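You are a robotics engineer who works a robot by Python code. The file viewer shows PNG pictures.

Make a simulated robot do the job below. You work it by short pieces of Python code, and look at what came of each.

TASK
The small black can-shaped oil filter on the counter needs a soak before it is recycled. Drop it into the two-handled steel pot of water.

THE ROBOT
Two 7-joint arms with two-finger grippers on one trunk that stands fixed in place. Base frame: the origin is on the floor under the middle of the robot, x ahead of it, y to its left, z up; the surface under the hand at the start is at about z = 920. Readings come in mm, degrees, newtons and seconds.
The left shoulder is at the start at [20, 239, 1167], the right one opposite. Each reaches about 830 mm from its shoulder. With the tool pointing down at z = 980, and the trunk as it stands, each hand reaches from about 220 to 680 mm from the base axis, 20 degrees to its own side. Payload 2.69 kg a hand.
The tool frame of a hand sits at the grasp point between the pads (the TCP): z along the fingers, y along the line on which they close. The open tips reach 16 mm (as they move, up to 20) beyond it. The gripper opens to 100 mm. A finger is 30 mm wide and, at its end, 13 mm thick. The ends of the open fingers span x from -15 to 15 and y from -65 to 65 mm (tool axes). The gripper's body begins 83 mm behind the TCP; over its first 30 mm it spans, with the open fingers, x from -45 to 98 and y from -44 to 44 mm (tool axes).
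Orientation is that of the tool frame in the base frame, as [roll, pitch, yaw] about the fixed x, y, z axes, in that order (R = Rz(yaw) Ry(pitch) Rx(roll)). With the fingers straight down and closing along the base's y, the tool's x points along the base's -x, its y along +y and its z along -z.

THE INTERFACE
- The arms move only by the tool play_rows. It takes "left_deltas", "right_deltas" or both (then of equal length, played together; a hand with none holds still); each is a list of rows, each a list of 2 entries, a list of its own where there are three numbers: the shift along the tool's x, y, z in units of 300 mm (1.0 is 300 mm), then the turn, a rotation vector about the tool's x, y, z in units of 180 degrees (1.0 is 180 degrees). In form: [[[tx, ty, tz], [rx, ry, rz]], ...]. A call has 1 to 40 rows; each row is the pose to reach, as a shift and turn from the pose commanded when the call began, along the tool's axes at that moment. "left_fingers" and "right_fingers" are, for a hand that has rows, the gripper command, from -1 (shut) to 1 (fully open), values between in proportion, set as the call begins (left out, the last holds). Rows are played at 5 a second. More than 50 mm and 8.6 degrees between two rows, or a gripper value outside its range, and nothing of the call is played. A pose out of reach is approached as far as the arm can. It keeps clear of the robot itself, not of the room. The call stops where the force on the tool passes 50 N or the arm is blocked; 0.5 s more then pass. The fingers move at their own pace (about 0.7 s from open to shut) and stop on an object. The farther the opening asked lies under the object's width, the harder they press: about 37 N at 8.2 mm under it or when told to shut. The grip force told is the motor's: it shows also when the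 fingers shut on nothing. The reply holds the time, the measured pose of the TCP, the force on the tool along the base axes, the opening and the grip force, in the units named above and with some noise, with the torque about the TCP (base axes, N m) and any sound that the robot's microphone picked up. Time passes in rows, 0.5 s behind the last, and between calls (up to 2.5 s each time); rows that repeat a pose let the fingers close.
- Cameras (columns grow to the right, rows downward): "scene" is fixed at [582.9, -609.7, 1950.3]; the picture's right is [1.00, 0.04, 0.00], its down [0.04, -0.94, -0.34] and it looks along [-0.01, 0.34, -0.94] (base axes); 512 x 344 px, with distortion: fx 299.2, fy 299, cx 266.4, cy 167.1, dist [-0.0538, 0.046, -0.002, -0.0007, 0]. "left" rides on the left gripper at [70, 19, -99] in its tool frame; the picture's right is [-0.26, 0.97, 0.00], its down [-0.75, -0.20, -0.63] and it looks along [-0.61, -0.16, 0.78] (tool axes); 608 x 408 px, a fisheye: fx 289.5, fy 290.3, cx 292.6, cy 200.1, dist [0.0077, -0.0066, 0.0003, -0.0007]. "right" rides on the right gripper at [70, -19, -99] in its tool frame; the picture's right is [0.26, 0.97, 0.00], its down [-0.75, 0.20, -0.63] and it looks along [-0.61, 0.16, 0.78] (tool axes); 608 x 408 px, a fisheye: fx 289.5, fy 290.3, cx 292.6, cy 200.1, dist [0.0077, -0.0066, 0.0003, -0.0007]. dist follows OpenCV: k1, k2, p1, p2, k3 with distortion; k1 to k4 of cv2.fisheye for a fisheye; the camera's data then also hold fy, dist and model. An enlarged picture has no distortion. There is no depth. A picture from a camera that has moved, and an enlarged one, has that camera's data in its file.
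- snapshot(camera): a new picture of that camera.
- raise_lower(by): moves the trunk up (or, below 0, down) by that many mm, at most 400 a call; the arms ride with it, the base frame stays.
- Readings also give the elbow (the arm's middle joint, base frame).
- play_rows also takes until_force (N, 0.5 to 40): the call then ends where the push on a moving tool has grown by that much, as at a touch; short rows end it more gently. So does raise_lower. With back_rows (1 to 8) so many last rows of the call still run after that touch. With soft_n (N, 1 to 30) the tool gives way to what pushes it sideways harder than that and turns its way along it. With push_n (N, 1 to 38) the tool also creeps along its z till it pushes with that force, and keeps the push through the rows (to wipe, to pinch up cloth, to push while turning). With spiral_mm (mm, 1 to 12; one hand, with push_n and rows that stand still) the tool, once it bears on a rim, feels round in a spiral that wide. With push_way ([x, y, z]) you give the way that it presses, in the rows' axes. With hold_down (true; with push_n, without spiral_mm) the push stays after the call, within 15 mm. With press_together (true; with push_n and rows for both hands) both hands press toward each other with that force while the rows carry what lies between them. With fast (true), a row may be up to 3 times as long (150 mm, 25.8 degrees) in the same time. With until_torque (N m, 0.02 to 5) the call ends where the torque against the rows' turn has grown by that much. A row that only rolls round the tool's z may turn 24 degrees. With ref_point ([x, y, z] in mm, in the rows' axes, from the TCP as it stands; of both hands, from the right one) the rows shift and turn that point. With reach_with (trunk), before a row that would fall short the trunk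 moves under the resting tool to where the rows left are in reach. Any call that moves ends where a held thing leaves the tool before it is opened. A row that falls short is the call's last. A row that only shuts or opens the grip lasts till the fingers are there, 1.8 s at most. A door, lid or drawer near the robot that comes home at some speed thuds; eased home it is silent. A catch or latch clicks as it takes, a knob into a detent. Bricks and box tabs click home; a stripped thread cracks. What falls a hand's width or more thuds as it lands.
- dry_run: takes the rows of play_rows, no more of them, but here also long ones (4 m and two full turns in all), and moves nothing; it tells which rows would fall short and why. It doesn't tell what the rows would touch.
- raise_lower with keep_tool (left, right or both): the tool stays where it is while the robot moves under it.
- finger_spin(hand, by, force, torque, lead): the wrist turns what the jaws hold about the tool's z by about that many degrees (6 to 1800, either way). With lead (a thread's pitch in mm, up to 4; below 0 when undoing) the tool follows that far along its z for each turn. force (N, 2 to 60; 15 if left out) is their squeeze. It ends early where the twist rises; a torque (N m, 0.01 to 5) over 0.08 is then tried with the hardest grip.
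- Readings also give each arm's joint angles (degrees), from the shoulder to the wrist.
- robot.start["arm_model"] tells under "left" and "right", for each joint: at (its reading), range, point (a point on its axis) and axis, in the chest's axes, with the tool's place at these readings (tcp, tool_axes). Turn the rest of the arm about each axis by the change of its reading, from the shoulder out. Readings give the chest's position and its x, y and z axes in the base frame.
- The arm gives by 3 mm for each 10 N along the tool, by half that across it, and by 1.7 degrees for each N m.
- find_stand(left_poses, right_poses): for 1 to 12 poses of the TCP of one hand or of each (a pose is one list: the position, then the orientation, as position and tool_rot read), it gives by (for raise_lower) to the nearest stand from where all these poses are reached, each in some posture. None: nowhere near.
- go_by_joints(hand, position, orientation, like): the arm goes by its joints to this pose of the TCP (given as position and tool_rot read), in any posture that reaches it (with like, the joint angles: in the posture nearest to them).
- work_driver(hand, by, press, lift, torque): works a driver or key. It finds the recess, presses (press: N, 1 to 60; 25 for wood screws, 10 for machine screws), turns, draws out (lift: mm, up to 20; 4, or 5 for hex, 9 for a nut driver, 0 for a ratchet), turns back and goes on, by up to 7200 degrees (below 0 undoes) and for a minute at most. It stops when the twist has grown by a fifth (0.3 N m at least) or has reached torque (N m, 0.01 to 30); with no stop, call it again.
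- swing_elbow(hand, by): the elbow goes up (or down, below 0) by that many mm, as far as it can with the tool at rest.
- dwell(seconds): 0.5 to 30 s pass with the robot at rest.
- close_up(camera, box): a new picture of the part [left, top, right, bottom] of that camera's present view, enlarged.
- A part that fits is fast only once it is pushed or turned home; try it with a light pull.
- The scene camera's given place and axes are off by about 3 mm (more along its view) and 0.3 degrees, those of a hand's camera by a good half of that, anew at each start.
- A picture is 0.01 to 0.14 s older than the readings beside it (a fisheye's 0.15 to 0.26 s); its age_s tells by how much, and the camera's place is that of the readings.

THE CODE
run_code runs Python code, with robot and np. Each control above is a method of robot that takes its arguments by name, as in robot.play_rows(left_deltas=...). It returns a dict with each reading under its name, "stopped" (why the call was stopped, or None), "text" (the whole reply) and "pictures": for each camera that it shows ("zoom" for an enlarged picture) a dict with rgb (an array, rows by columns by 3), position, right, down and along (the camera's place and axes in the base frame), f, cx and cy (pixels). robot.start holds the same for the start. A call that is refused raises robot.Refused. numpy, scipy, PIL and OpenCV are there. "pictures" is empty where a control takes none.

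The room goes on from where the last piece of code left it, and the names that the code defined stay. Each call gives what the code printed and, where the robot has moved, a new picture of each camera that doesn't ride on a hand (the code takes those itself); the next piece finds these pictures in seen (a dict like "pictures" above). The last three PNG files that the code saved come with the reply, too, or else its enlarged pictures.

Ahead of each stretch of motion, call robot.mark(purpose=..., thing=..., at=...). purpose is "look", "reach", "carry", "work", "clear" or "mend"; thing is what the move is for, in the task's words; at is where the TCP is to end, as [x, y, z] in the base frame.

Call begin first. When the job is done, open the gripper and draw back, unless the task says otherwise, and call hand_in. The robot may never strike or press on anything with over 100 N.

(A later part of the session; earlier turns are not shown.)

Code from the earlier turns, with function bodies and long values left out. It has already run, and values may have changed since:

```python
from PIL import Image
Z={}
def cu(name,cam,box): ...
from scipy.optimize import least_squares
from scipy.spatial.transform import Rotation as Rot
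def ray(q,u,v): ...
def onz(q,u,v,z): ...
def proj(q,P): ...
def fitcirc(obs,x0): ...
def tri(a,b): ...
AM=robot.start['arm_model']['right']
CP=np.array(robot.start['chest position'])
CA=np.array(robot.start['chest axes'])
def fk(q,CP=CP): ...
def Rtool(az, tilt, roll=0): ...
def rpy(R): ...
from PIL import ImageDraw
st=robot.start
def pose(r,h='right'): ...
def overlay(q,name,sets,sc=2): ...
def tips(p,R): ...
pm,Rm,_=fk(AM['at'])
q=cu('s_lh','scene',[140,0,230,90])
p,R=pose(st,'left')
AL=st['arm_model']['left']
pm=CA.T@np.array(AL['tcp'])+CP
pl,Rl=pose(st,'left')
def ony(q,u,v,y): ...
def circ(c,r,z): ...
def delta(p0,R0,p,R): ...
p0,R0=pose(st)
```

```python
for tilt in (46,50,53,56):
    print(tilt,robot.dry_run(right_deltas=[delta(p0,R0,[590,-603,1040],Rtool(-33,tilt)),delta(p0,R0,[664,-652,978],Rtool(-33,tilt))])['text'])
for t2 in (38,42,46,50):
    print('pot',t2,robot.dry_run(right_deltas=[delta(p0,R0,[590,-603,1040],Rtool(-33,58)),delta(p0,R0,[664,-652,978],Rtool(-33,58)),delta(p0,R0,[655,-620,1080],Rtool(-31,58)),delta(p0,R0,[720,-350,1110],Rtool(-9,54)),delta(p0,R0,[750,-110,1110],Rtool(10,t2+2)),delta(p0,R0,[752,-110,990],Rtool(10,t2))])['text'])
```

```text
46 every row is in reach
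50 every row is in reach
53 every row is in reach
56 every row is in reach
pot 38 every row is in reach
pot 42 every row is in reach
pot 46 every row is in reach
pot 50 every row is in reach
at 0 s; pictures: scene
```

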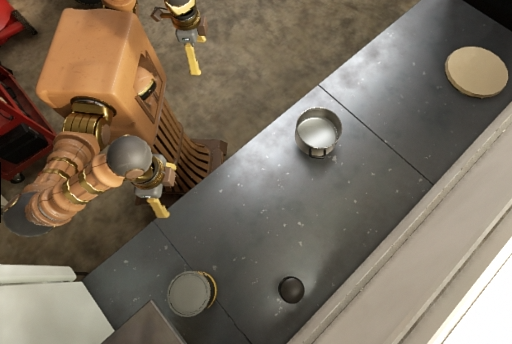

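```python
for tilt in (25,30,35,40,43):
    print(tilt,robot.dry_run(right_deltas=[delta(p0,R0,[590,-603,1040],Rtool(-33,tilt)),delta(p0,R0,[664,-652,978],Rtool(-33,tilt))])['text'])
for t2 in (20,25,30,34):
    print('pot',t2,robot.dry_run(right_deltas=[delta(p0,R0,[590,-603,1040],Rtool(-33,50)),delta(p0,R0,[664,-652,978],Rtool(-33,50)),delta(p0,R0,[655,-620,1080],Rtool(-31,50)),delta(p0,R0,[720,-350,1110],Rtool(-9,50)),delta(p0,R0,[750,-110,1110],Rtool(10,t2+2)),delta(p0,R0,[752,-110,990],Rtool(10,t2))])['text'])
```

```text
25 right hand would fall short: row 2 (row 2: the arm is stretched; short by 67.0 mm and 0.0 degrees; no clear posture reaches the last pose from here; with reach_with the robot looks for a place from which the rows are in reach)
30 right hand would fall short: row 2 (row 2: the arm is stretched; short by 47.0 mm and 0.0 degrees; no clear posture reaches the last pose from here; with reach_with the robot looks for a place from which the rows are in reach)
35 right hand would fall short: row 2 (row 2: the arm is stretched; short by 29.0 mm and 0.0 degrees; no clear posture reaches the last pose from here; with reach_with the robot looks for a place from which the rows are in reach)
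40 right hand would fall short: row 2 (row 2: the arm is stretched; short by 13.0 mm and 0.0 degrees; no clear posture reaches the last pose from here; with reach_with the robot looks for a place from which the rows are in reach)
43 right hand would fall short: row 2 (row 2: the arm is stretched; short by 5.0 mm and 0.0 degrees; the last pose is in reach with the trunk moved by -50.0 mm; with reach_with the robot looks for a place from which the rows are in reach)
pot 20 right hand would fall short: row 5, 6 (row 5: the arm is stretched; short by 81.0 mm and 12.0 degrees; no clear posture reaches the last pose from here; with reach_with the robot looks for a place from which the rows are in reach)
pot 25 right hand would fall short: row 5, 6 (row 5: the arm is stretched; short by 60.0 mm and 7.0 degrees; no clear posture reaches the last pose from here; it does with the tool turned by [5.0, -30.0, 0.0] degrees about the base axes; with reach_with the robot looks for a place from which the rows are in reach)
pot 30 right hand would fall short: row 5, 6 (row 5: the arm is stretched; short by 38.0 mm and 4.0 degrees; no clear posture reaches the last pose from here; it does with the tool turned by [5.0, -30.0, 0.0] degrees about the base axes; with reach_with the robot looks for a place from which the rows are in reach)
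pot 34 right hand would fall short: row 5, 6 (row 5: the arm is stretched; short by 10.0 mm and 1.0 degrees; no clear posture reaches the last pose from here; it does with the tool turned by [5.0, -30.0, 0.0] degrees about the base axes; with reach_with the robot looks for a place from which the rows are in reach)
at 0 s; pictures: scene
```

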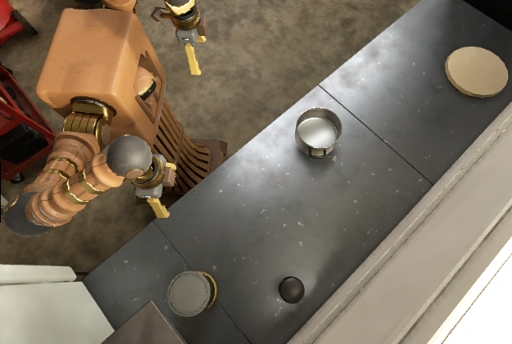

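```python
from scipy.spatial.transform import Slerp
G=np.array([662.,-651,978]); Rg=Rtool(-33,52)
pre=G-Rg[:,2]*95
def ease(t): return t*t*(3-2*t)
def bez(P,s):
    P=[np.array(x,float) for x in P]
    while len(P)>1: P=[(1-s)*a+s*b for a,b in zip(P[:-1],P[1:])]
    return P[0]
def check(path,p0,R0):
    a=[(p0,R0)]+path
    return max(np.linalg.norm(x[0]-y[0]) for x,y in zip(a[:-1],a[1:])),max(np.degrees(Rot.from_matrix(x[1].T@y[1]).magnitude()) for x,y in zip(a[:-1],a[1:]))
sl=Slerp([0,1],Rot.from_matrix([R0,Rg])); n=14
path=[(bez([p0,pre-Rg[:,2]*190,pre],ease(i/n)),sl(ease(i/n)).as_matrix()) for i in range(1,n+1)]
rows=[delta(p0,R0,p,R) for p,R in path]
print(check(path,p0,R0)); d=robot.dry_run(right_deltas=rows)['text']; print(d)
if 'every row' in d:
    robot.mark(purpose='reach',thing='small black can-shaped oil filter',at=[float(x) for x in G])
    r=robot.play_rows(right_deltas=rows,right_fingers=1); print(r['text'])
    cmd=(pre,Rg)
    q=robot.snapshot(camera='right')['pictures']['right']
    Image.fromarray(q['rgb']).resize((1216,816),Image.LANCZOS).save('right.png')
```

```text
(np.float64(42.556518311390654), np.float64(6.608118369938692))
every row is in reach
time: 4.0
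left_position: [363.7, -33.7, 1273.2]
left_tool_rot: [179.7, 0.0, -179.9]
left_contact_force: [0.2, -0.2, 0.3]
left_torque: [0.0, 0.0, 0.01]
left_gripper_width: 100.0
left_finger_force: 0.0
left_joint angles: [163.6, -6.7, 46.2, 76.0, -8.1, -87.4, 46.5]
left_elbow: [129.7, 178.7, 1466.5]
right_position: [597.1, -610.5, 1035.1]
right_tool_rot: [-179.9, 52.0, 147.3]
right_contact_force: [-0.6, -0.7, -0.4]
right_torque: [-0.02, -0.03, 0.02]
right_gripper_width: 99.8
right_finger_force: 0.0
right_joint angles: [128.4, 66.1, 35.8, 81.6, -122.1, -40.3, 68.2]
right_elbow: [148.5, -524.8, 1238.6]
right joints allow a turn about the tool's z of: [110.0, -330.0]
trunk travel left (down, up): [-394.0, 296.0]
chest position: [19.8, 0.1, 1167.3]
chest axes: [[0.9999, 0.0001, -0.0171], [-0.0001, 1.0, 0.0001], [0.0171, -0.0001, 0.9999]]
at 4 s; pictures: scene, right.png
```

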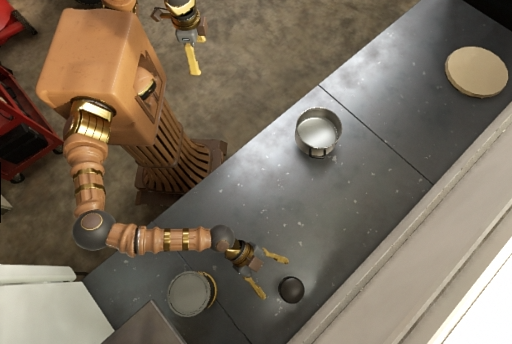

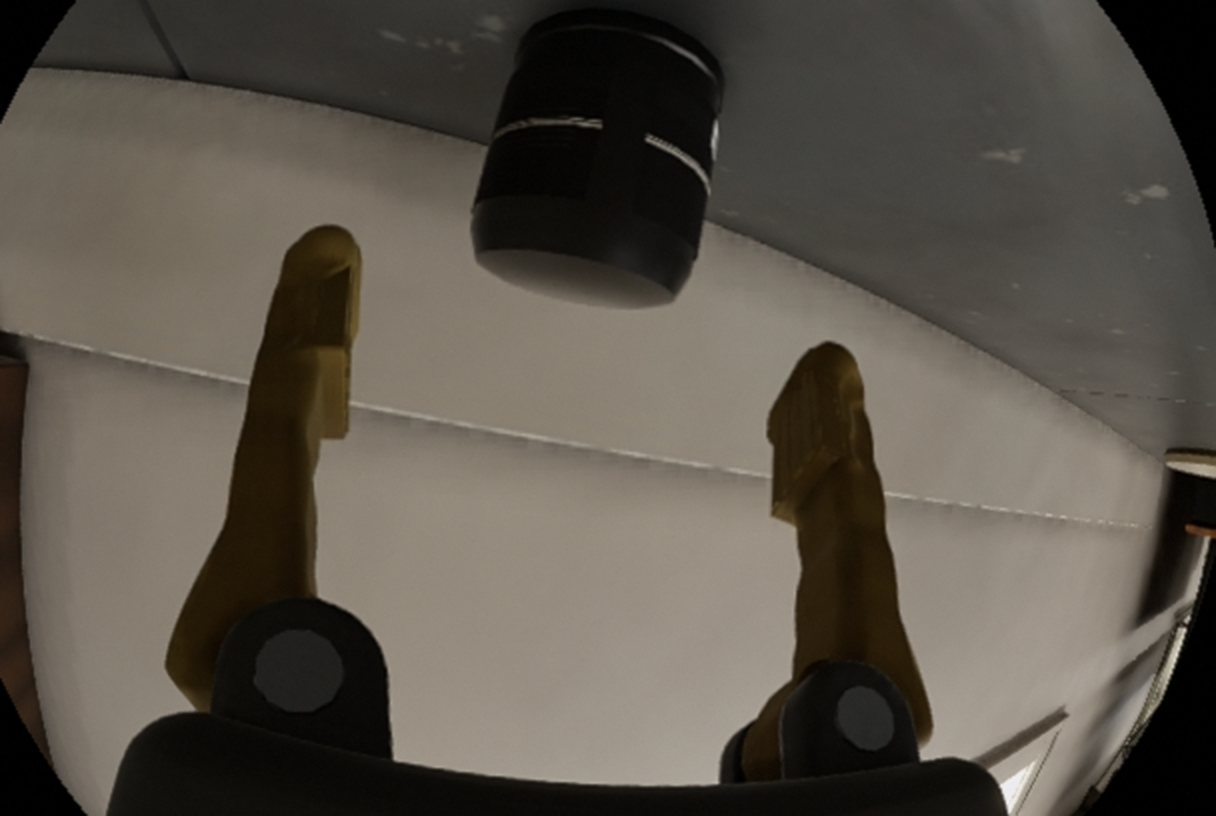

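```python
q=cu('r_fil','right',[215,0,385,170])
overlay(q,'r_fil_o',[(circ((662,-651),33,1004),'red'),(circ((662,-651),39,920),'cyan'),(circ((662,-651),38,990),'lime')])
```

```text
r_fil (608, 608, 3) {'position': array([ 484.6, -563.3, 1042.4]), 'right': array([ 0.388 ,  0.8993, -0.2018]), 'down': array([0.0778, 0.1862, 0.9794]), 'along': array([ 0.9184, -0.3958,  0.0023]), 'f': 805.2, 'cx': 276.4, 'cy': 691.6, 'age_s': 0.218}
at 4 s; pictures: r_fil.png, r_fil_o.png
```

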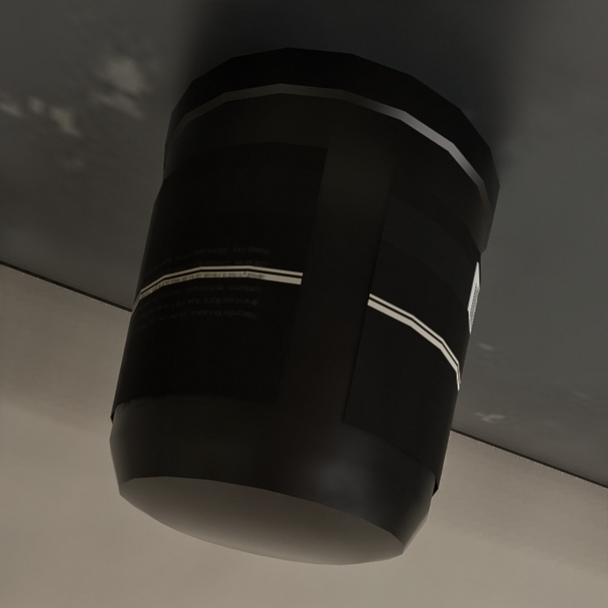

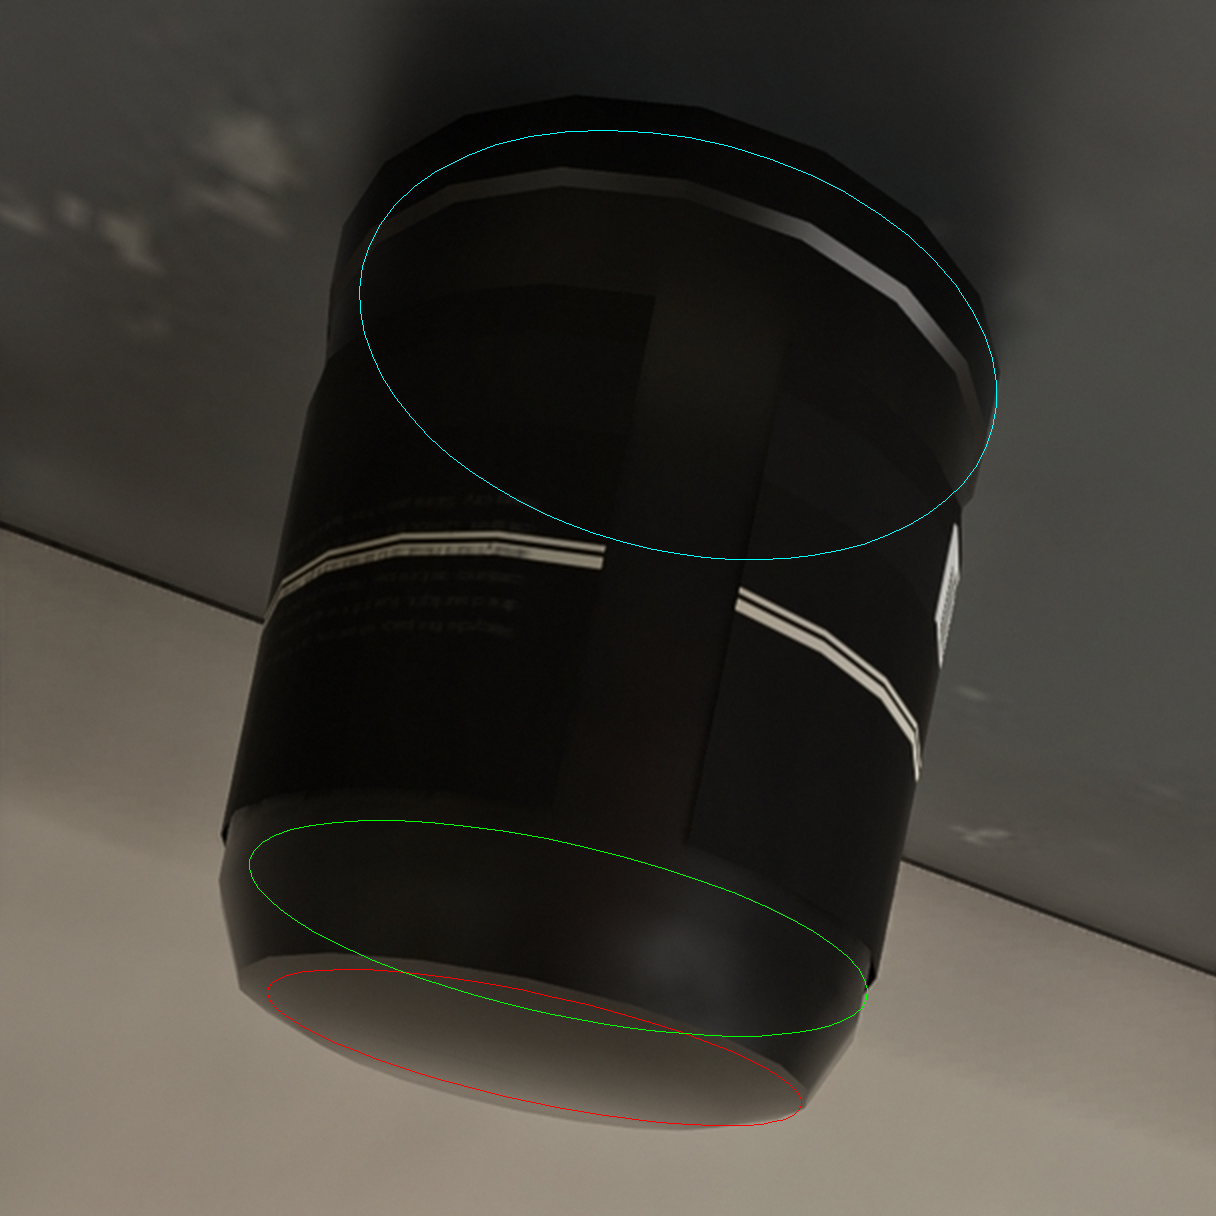

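```python
pts=[(171,113),(192,81),(232,58),(289,47),(352,53),(413,76),(461,110),(490,147)]
for z in (915,920,925):
    P=np.array([onz(Z['r_fil'],u,v,z)[:2] for u,v in pts])
    s=least_squares(lambda x:np.linalg.norm(P-x[:2],axis=1)-x[2],[660,-650,39]); print(z,s.x)
o=Z['r_fil']['position']
az=[np.arctan2(*ray(Z['r_fil'],u,v)[1][1::-1]) for u,v in [(111,416),(132,312),(439,487),(452,430)]]
print(np.degrees(az)); mid=np.mean(az); half=(np.mean(az[2:])-np.mean(az[:2]))/2
for rr in (38,38.5,39,40): print(rr,o[:2]+rr/np.sin(half)*np.array([np.cos(mid),np.sin(mid)]))
P=np.array([onz(Z['s_fil'],u,v,926)[:2] for u,v in [(174,165),(178,138),(190,115),(210,100),(235,93),(178,192)]])
print(least_squares(lambda x:np.linalg.norm(P-x[:2],axis=1)-x[2],[660,-650,39]).x)
print([np.round(onz(Z['s_fil'],u,v,990),1) for u,v in [(324,175),(250,251),(255,94)]],onz(Z['s_fil'],174,165,922))
```

```text
915 [ 665.8766405  -654.66653408   41.63115707]
920 [ 658.76217271 -651.08072036   39.99728124]
925 [ 651.64770484 -647.4949066    38.36340534]
[-38.42696019 -38.45031319 -14.9851726  -14.90088717]
38 [ 651.34921862 -647.13269606]
38.5 [ 653.54328729 -648.23575785]
39 [ 655.73735595 -649.33881964]
40 [ 660.12549328 -651.54494322]
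[ 660.18442634 -650.53590871   38.39829649]
[array([ 699.5, -651.2,  990. ]), array([ 660.6, -689.6,  990. ]), array([ 662.5, -612.3,  990. ])] [ 622.36345214 -652.34103485  922.        ]
at 4 s; pictures: none, as the robot has not moved
```

```python
def camM(q): return np.stack([q['right'],q['down'],q['along']],1)
Rc=R0.T@camM(Z['r_pot']); tc=R0.T@(Z['r_pot']['position']-p0); print(np.round(Rc.T,3),tc)
def toolnow():
    q=robot.snapshot(camera='right')['pictures']['right']
    R=camM(q)@np.linalg.inv(Rc); return q['position']-R@tc,R
p,R=toolnow(); print(p,rpy(R),'cmd',cmd[0],rpy(cmd[1]),'err in tool',cmd[1].T@(p-cmd[0]))
q=cu('s_pre','scene',[220,230,330,320])
overlay(q,'s_pre',[(t,'red') for t in tips(p,R)]+[(circ((657,-650),39,990),'lime')],2)
```

```text
[[ 0.257  0.966 -0.002]
 [-0.753  0.199 -0.627]
 [-0.606  0.162  0.779]] [ 67.71082668 -18.41458287 -98.22544013]
[ 594.825193   -612.08929209 1035.80383782] [179.96827243  52.24724245 147.3135773 ] cmd [ 599.2162645  -610.22776544 1036.48784016] [180.  52. 147.] err in tool [ 2.18207999 -3.95275656 -1.68193106]
s_pre (346, 512, 3) {'position': array([ 582.9, -609.7, 1950.3]), 'right': array([0.9992, 0.04  , 0.    ]), 'down': array([ 0.0376, -0.9395, -0.3404]), 'along': array([-0.0136,  0.3402, -0.9403]), 'f': 1120.5, 'cx': 222.9, 'cy': -236.6, 'age_s': 0.054}
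at 4 s; pictures: s_pre.png
```

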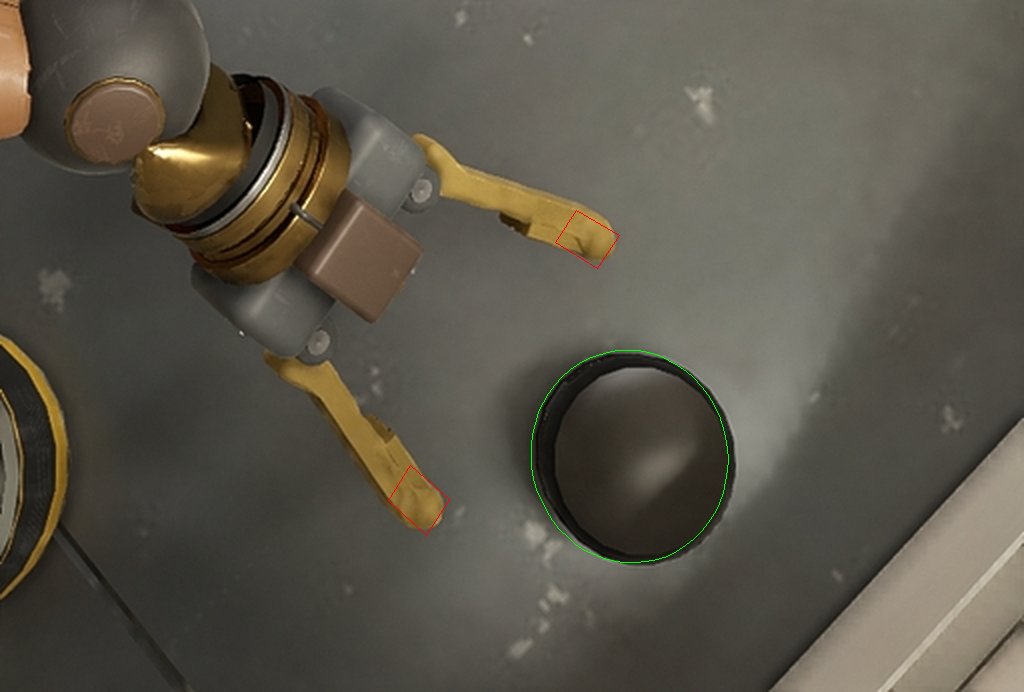

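```python
tc=np.array([70,-19,-99.]); print(toolnow()[0])
pc=np.array([597.3,-611.2,1036.0]); Rcur=Rg
G=np.array([659.5,-651.3,979.])
n=6
rows=[delta(pc,Rcur,pc+(G-pc)*ease(i/n),Rg) for i in range(1,n+1)]
d=robot.dry_run(right_deltas=rows)['text']; print(d)
def show(r): print({k:v for k,v in r.items() if k.startswith('right') or k in('stopped','time')}); print([l for l in r['text'].splitlines() if not l.startswith(('left','right_','chest','trunk','time'))])
if 'every row' in d:
    robot.mark(purpose='reach',thing='small black can-shaped oil filter',at=[float(x) for x in G])
    r=robot.play_rows(right_deltas=rows); show(r)
    cmd=(G,Rg)
    if r['stopped'] is None and np.linalg.norm(np.array(r['right_position'])-G)<6 and np.linalg.norm(r['right_contact_force'])<5:
        r=robot.play_rows(right_deltas=[[[0,0,0],[0,0,0]]],right_fingers=-1); show(r)
    q=robot.snapshot(camera='right')['pictures']['right']
    Image.fromarray(q['rgb']).resize((1216,816),Image.LANCZOS).save('right.png')
    cu('s_grip','scene',[220,230,330,320]); cu('l_grip','left',[45,200,145,300])
```

```text
[ 596.83645625 -612.68380024 1037.13980702]
every row is in reach
{'stopped': None, 'time': 5.8, 'right_position': [657.3, -653.9, 977.2], 'right_tool_rot': [179.8, 51.5, 147.2], 'right_contact_force': [0.5, -0.4, 0.3], 'right_torque': [0.01, -0.03, 0.0], 'right_gripper_width': 99.8, 'right_finger_force': 0.2, 'right_joint angles': [106.1, 52.0, 39.6, 50.4, -97.5, -24.1, 51.6], 'right_elbow': [228.4, -479.3, 1206.4], "right joints allow a turn about the tool's z of": [130.0, -210.0]}
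["right joints allow a turn about the tool's z of: [130.0, -210.0]"]
{'stopped': None, 'time': 7.3, 'right_position': [657.6, -653.9, 977.7], 'right_tool_rot': [180.0, 51.4, 147.3], 'right_contact_force': [-0.7, 2.1, 0.7], 'right_mean force': [0.42, 0.13, 0.62], 'right_torque': [-0.09, -0.01, -0.04], 'right_gripper_width': 79.9, 'right_finger_force': 37.4, 'right_joint angles': [106.0, 51.8, 39.6, 50.0, -97.0, -24.2, 51.1], 'right_elbow': [231.1, -476.3, 1206.8], "right joints allow a turn about the tool's z of": [130.0, -210.0]}
["right joints allow a turn about the tool's z of: [130.0, -210.0]"]
s_grip (346, 512, 3) {'position': array([ 582.9, -609.7, 1950.3]), 'right': array([0.9992, 0.04  , 0.    ]), 'down': array([ 0.0376, -0.9395, -0.3404]), 'along': array([-0.0136,  0.3402, -0.9403]), 'f': 1120.5, 'cx': 222.9, 'cy': -236.6, 'age_s': 0.025}
l_grip (608, 608, 3) {'position': array([ 294.1,  -15.5, 1372.4]), 'right': array([0.2603, 0.9655, 0.0044]), 'down': array([ 0.7504, -0.2052,  0.6284]), 'along': array([ 0.6077, -0.1602, -0.7778]), 'f': 919.3, 'cx': 1121.0, 'cy': 78.5, 'age_s': 0.226}
at 7 s; pictures: scene, right.png, s_grip.png, l_grip.png
```

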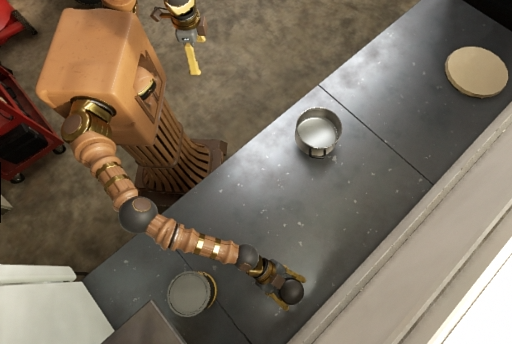

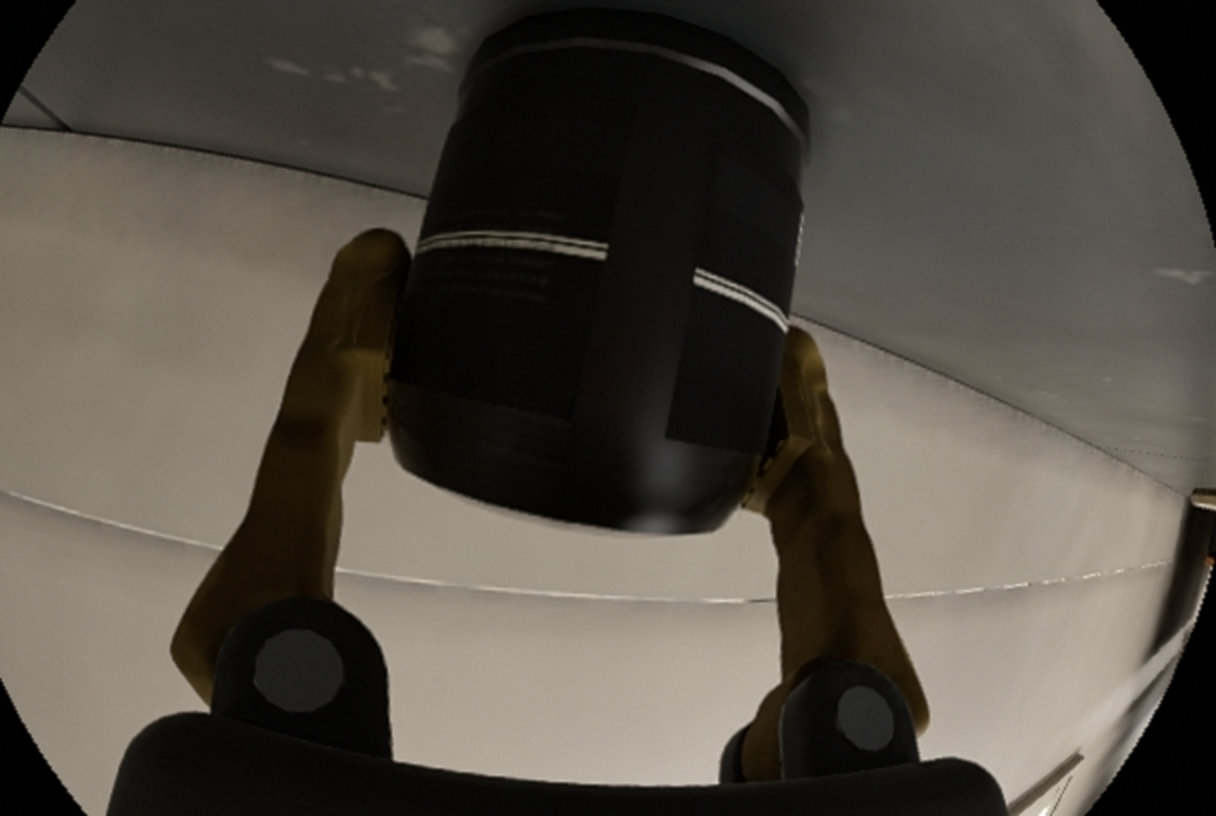

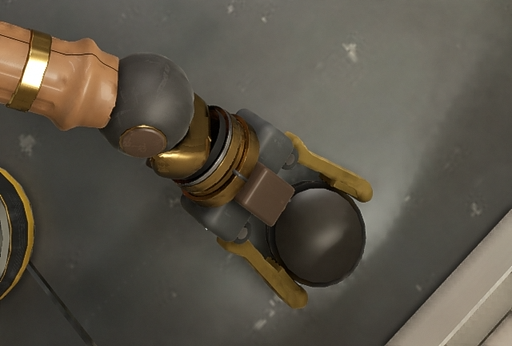

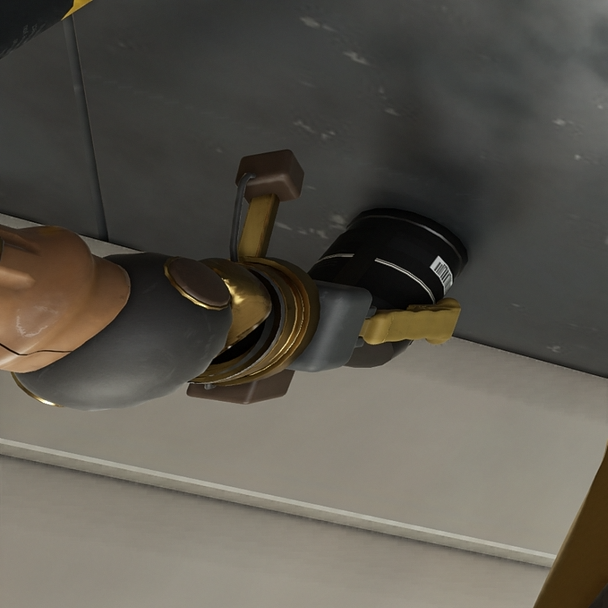

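```python
pc=np.array([657.6,-653.9,977.7]); Rcur=Rg
H=np.array([749.,-110,1100]); n=20
ctrl=[pc,pc+[-8,5,150],[715,-400,1125],[742,-170,1125],H]
path=[]
for i in range(1,n+1):
    s=ease(i/n)*0.6+0.4*i/n; p=bez(ctrl,s); f=(p[1]-pc[1])/(H[1]-pc[1])
    path.append((p,Rtool(-33+47*f,52-6*f)))
rows=[delta(pc,Rcur,p,R) for p,R in path]
print(np.round([p for p,R in path]),check(path,pc,Rcur)); d=robot.dry_run(right_deltas=rows+[delta(pc,Rcur,[749,-110,985],Rtool(14,46))])['text']; print(d)
if 'every row' in d and check(path,pc,Rcur)[0]>=49:
    n=25; path=[]
    for i in range(1,n+1):
        s=ease(i/n)*0.5+0.5*i/n; p=bez(ctrl,s); f=(p[1]-pc[1])/(H[1]-pc[1])
        path.append((p,Rtool(-33+47*f,52-6*f)))
    rows=[delta(pc,Rcur,p,R) for p,R in path]; print(check(path,pc,Rcur))
if 'every row' in d:
    robot.mark(purpose='carry',thing='small black can-shaped oil filter',at=[749,-110,987])
    r=robot.play_rows(right_deltas=rows); show(r)
    cmd=path[-1]
    q=robot.snapshot(camera='right')['pictures']['right']; qr=q
    Image.fromarray(q['rgb']).resize((1216,816),Image.LANCZOS).save('right.png')
    cu('s_over','scene',[255,70,375,170]); cu('l_over','left',[200,180,380,360])
```

```text
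[[ 657. -653.  992.]
 [ 657. -648. 1009.]
 [ 658. -639. 1028.]
 [ 661. -624. 1046.]
 [ 665. -603. 1064.]
 [ 671. -574. 1079.]
 [ 678. -538. 1092.]
 [ 686. -496. 1102.]
 [ 695. -451. 1110.]
 [ 704. -402. 1115.]
 [ 713. -354. 1118.]
 [ 721. -307. 1119.]
 [ 728. -263. 1118.]
 [ 734. -224. 1117.]
 [ 739. -190. 1114.]
 [ 742. -163. 1111.]
 [ 745. -142. 1108.]
 [ 747. -127. 1105.]
 [ 748. -116. 1102.]
 [ 749. -110. 1100.]] (np.float64(49.55559867128972), np.float64(4.242148392195971))
every row is in reach
(np.float64(38.245894407360005), np.float64(3.267181153126178))
{'stopped': None, 'time': 12.9, 'right_position': [751.2, -107.2, 1099.9], 'right_tool_rot': [179.8, 45.6, -166.1], 'right_contact_force': [-0.1, 0.0, -3.6], 'right_torque': [0.0, 0.04, 0.0], 'right_gripper_width': 79.9, 'right_finger_force': 36.8, 'right_joint angles': [110.9, 12.7, 60.7, 52.9, -80.3, -41.3, 29.6], 'right_elbow': [326.6, -284.9, 1268.1], "right joints allow a turn about the tool's z of": [150.0, -190.0]}
["right joints allow a turn about the tool's z of: [150.0, -190.0]"]
s_over (346, 512, 3) {'position': array([ 582.9, -609.7, 1950.3]), 'right': array([0.9992, 0.04  , 0.    ]), 'down': array([ 0.0376, -0.9395, -0.3404]), 'along': array([-0.0136,  0.3402, -0.9403]), 'f': 1024.2, 'cx': 87.7, 'cy': 335.1, 'age_s': 0.032}
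l_over (608, 608, 3) {'position': array([ 294.1,  -15. , 1372.2]), 'right': array([0.2578, 0.9662, 0.0037]), 'down': array([ 0.7508, -0.2027,  0.6287]), 'along': array([ 0.6082, -0.1593, -0.7776]), 'f': 845.6, 'cx': 313.3, 'cy': 64.4, 'age_s': 0.233}
at 13 s; pictures: scene, right.png, s_over.png, l_over.png
```

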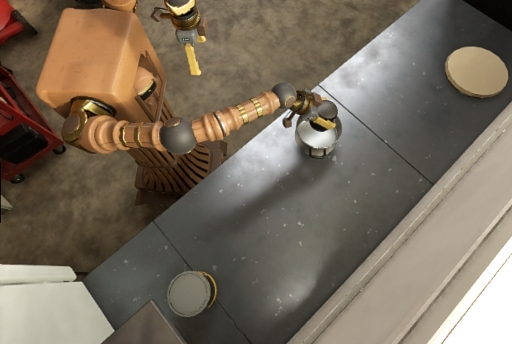

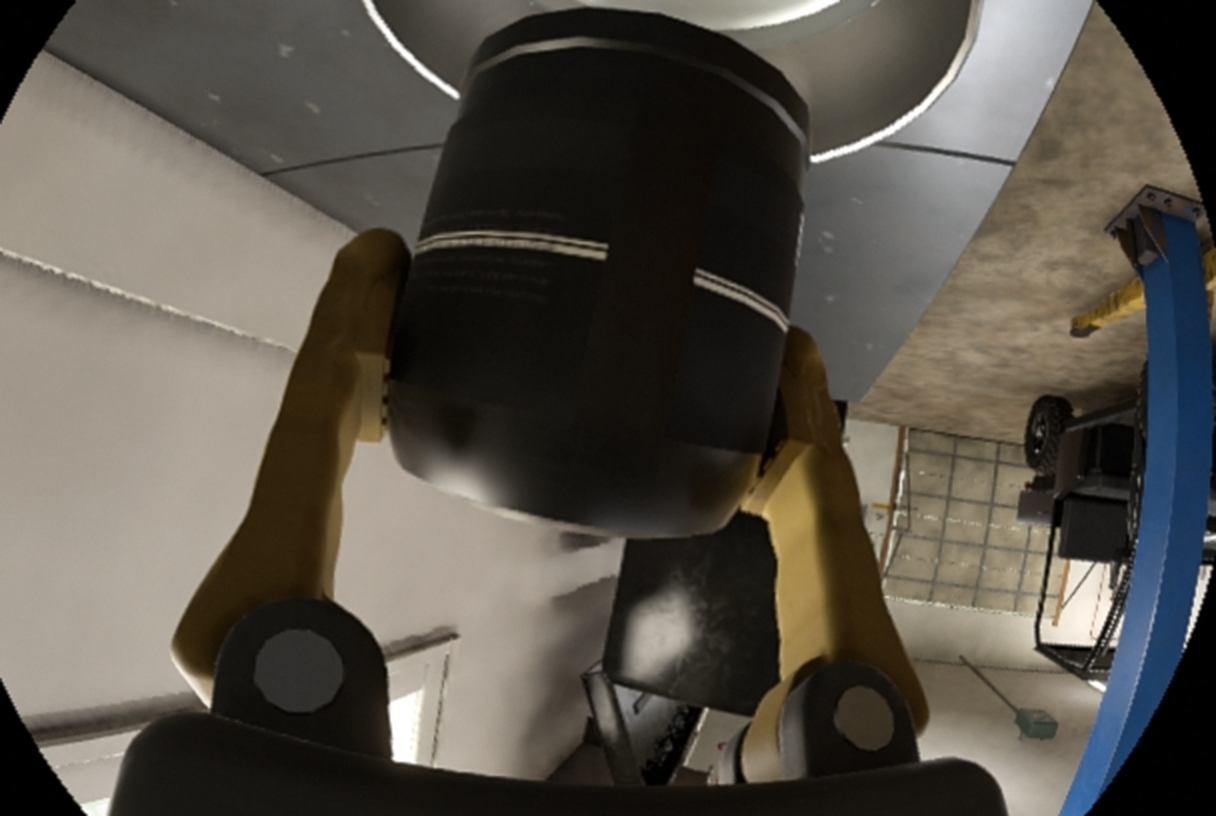

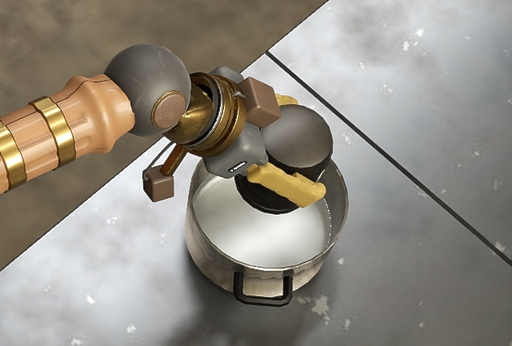

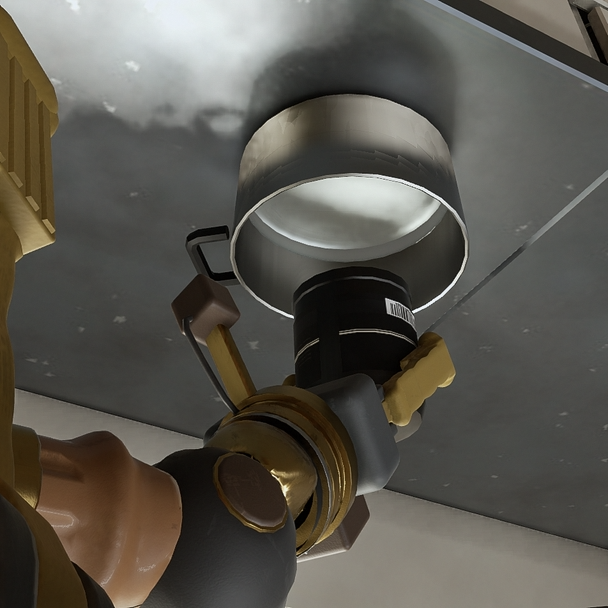

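```python
pts=[(367,3),(400,48),(455,96),(815,159),(880,135),(930,100),(965,52),(977,5)]
for z in (1003,1008,1013):
    P=np.array([onz(qr,u/2,v/2,z)[:2] for u,v in pts])
    print(z,least_squares(lambda x:np.linalg.norm(P-x[:2],axis=1)-x[2],[749,-110,80]).x)
print(toolnow()[0])
print('cam cube',tri(ray(Z['s_over'],158,183),ray(Z['l_over'],205,308)))
```

```text
1003 [ 746.51454492 -108.470773     83.161891  ]
1008 [ 741.90481363 -110.42220023   79.58964481]
1013 [ 737.29508232 -112.37362751   76.01739864]
[ 750.72090988 -106.27097494 1100.55925509]
cam cube (array([ 628.96474117, -159.38227115, 1119.70296909]), np.float64(0.16403644992363112))
at 13 s; pictures: none, as the robot has not moved
```

```python
pc=np.array([751.,-106.8,1100.1]); Rcur=cmd[1]
D=np.array([746.,-109,991]); n=10
rows=[delta(pc,Rcur,pc+(D-pc)*ease(i/n),Rcur) for i in range(1,n+1)]
robot.mark(purpose='carry',thing='small black can-shaped oil filter',at=[746,-109,991])
r=robot.play_rows(right_deltas=rows); show(r)
q=robot.snapshot(camera='right')['pictures']['right']
Image.fromarray(q['rgb']).resize((1216,816),Image.LANCZOS).save('right.png')
cu('s_in','scene',[265,90,365,170]); cu('l_in','left',[220,185,370,335])
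```

```text
{'stopped': None, 'time': 15.3, 'right_position': [746.7, -109.5, 991.1], 'right_tool_rot': [179.8, 45.6, -166.1], 'right_contact_force': [-0.3, -0.4, -1.9], 'right_torque': [-0.03, 0.04, -0.04], 'right_gripper_width': 79.9, 'right_finger_force': 37.0, 'right_joint angles': [104.2, 12.7, 52.7, 57.5, -89.5, -29.7, 42.0], 'right_elbow': [333.5, -288.4, 1228.7], "right joints allow a turn about the tool's z of": [140.0, -200.0]}
["right joints allow a turn about the tool's z of: [140.0, -200.0]"]
s_in (346, 512, 3) {'position': array([ 582.9, -609.7, 1950.3]), 'right': array([0.9992, 0.04  , 0.    ]), 'down': array([ 0.0376, -0.9395, -0.3404]), 'along': array([-0.0136,  0.3402, -0.9403]), 'f': 1283.2, 'cx': 45.9, 'cy': 332.9, 'age_s': 0.052}
l_in (608, 608, 3) {'position': array([ 294. ,  -15. , 1372.2]), 'right': array([0.2578, 0.9662, 0.0037]), 'down': array([ 0.7507, -0.2027,  0.6288]), 'along': array([ 0.6083, -0.1593, -0.7776]), 'f': 1062.6, 'cx': 293.8, 'cy': 59.0, 'age_s': 0.22}
at 15 s; pictures: scene, right.png, s_in.png, l_in.png
```

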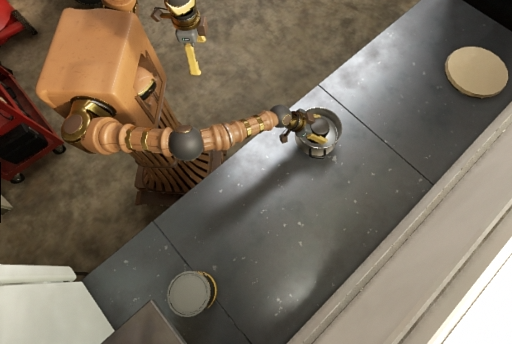

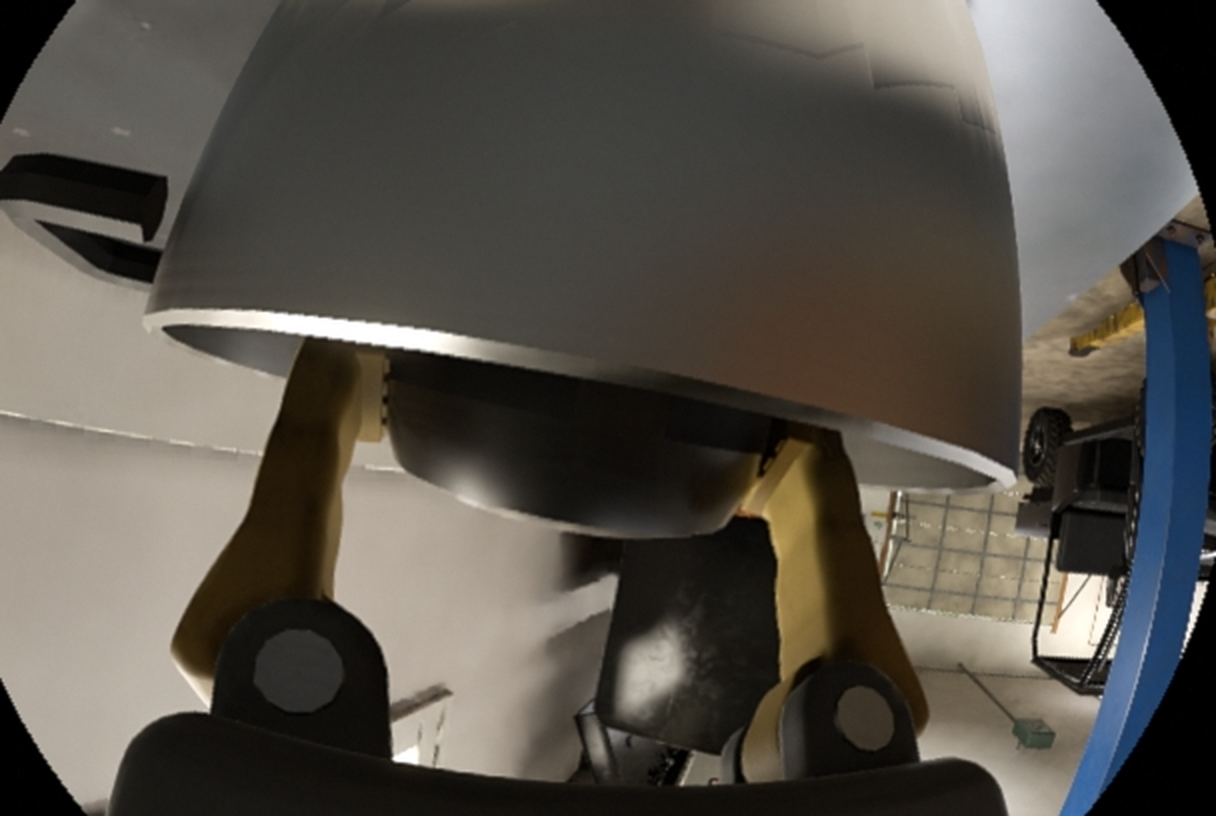

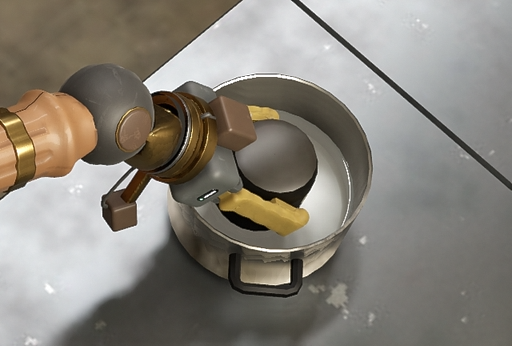

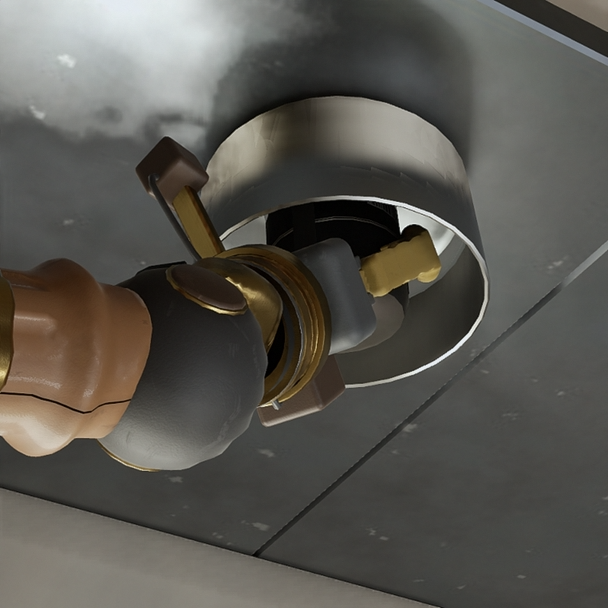

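```python
pc=np.array([746.5,-109.3,991.]); E=np.array([665.,-175,1140]); n=9
path=[(bez([pc,pc+[-12,-3,115],E],ease(i/n)),Rtool(14-6*ease(i/n)**2,46)) for i in range(1,n+1)]
rows=[delta(pc,Rcur,p,R) for p,R in path]
print(check(path,pc,Rcur)); d=robot.dry_run(right_deltas=rows)['text']; print(d)
if 'every row' in d:
    robot.mark(purpose='clear',thing='small black can-shaped oil filter',at=[665,-175,1140])
    r=robot.play_rows(right_deltas=[[[0,0,0],[0,0,0]]],right_fingers=0.94); show(r)
    if r['stopped'] is None and r['right_gripper_width']>90:
        r=robot.play_rows(right_deltas=rows); show(r)
    cu('s_end','scene',[275,97,360,167]); cu('l_end','left',[240,190,370,300])
```

```text
(np.float64(30.26500521752476), np.float64(1.2889746933337842))
every row is in reach
{'stopped': None, 'time': 16.1, 'right_position': [745.6, -109.9, 991.7], 'right_tool_rot': [-179.9, 45.6, -165.6], 'right_contact_force': [0.4, 0.4, 0.6], 'right_mean force': [-0.05, -0.06, -0.36], 'right_torque': [0.01, 0.01, -0.01], 'right_gripper_width': 96.4, 'right_finger_force': 0.1, 'right_joint angles': [104.2, 12.6, 52.6, 57.5, -89.5, -29.7, 41.9], 'right_elbow': [334.4, -288.9, 1229.8], "right joints allow a turn about the tool's z of": [140.0, -200.0]}
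["right joints allow a turn about the tool's z of: [140.0, -200.0]"]
{'stopped': None, 'time': 18.5, 'right_position': [664.2, -174.3, 1140.3], 'right_tool_rot': [179.7, 46.2, -172.2], 'right_contact_force': [-0.7, 0.2, 0.3], 'right_torque': [0.01, 0.01, 0.03], 'right_gripper_width': 96.4, 'right_finger_force': 0.1, 'right_joint angles': [128.8, 29.0, 51.6, 86.3, -92.0, -42.4, 53.8], 'right_elbow': [260.7, -374.2, 1337.5], "right joints allow a turn about the tool's z of": [120.0, -220.0]}
["right joints allow a turn about the tool's z of: [120.0, -220.0]"]
s_end (346, 512, 3) {'position': array([ 582.9, -609.7, 1950.3]), 'right': array([0.9992, 0.04  , 0.    ]), 'down': array([ 0.0376, -0.9395, -0.3404]), 'along': array([-0.0136,  0.3402, -0.9403]), 'f': 1465.4, 'cx': 4.1, 'cy': 345.5, 'age_s': 0.056}
l_end (608, 608, 3) {'position': array([ 293.8,  -14.7, 1372.2]), 'right': array([0.2577, 0.9662, 0.0035]), 'down': array([ 0.7508, -0.2025,  0.6287]), 'along': array([ 0.6082, -0.1595, -0.7776]), 'f': 1275.5, 'cx': 244.0, 'cy': 92.4, 'age_s': 0.224}
at 18 s; pictures: scene, s_end.png, l_end.png
```

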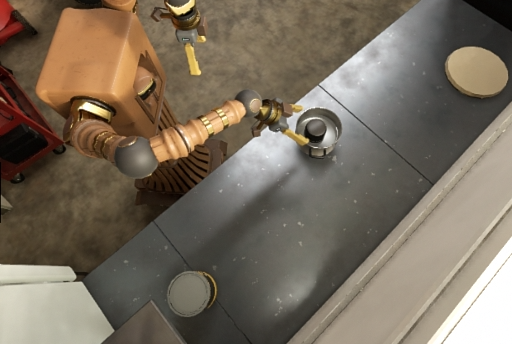

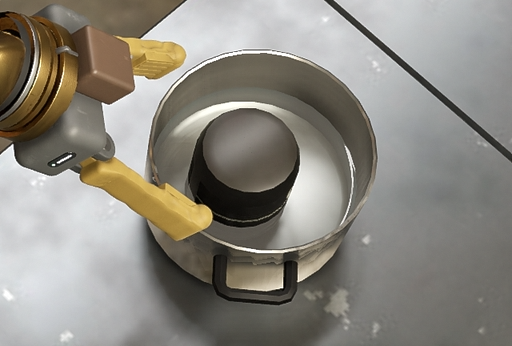

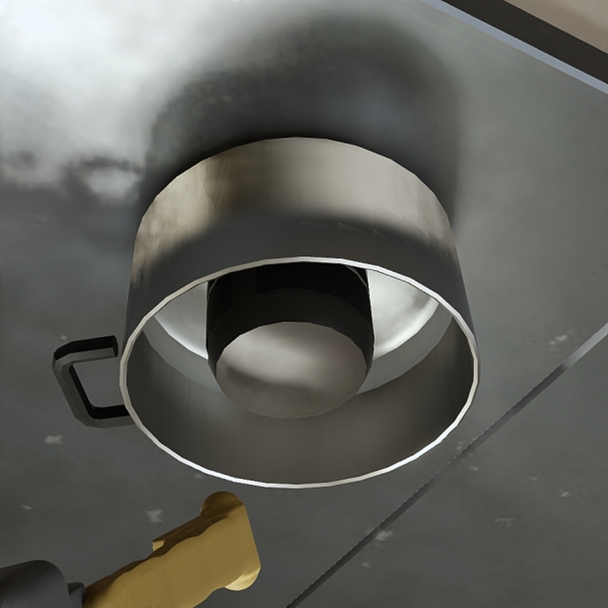

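Request:
hand_in()

```text
Handed in.
```

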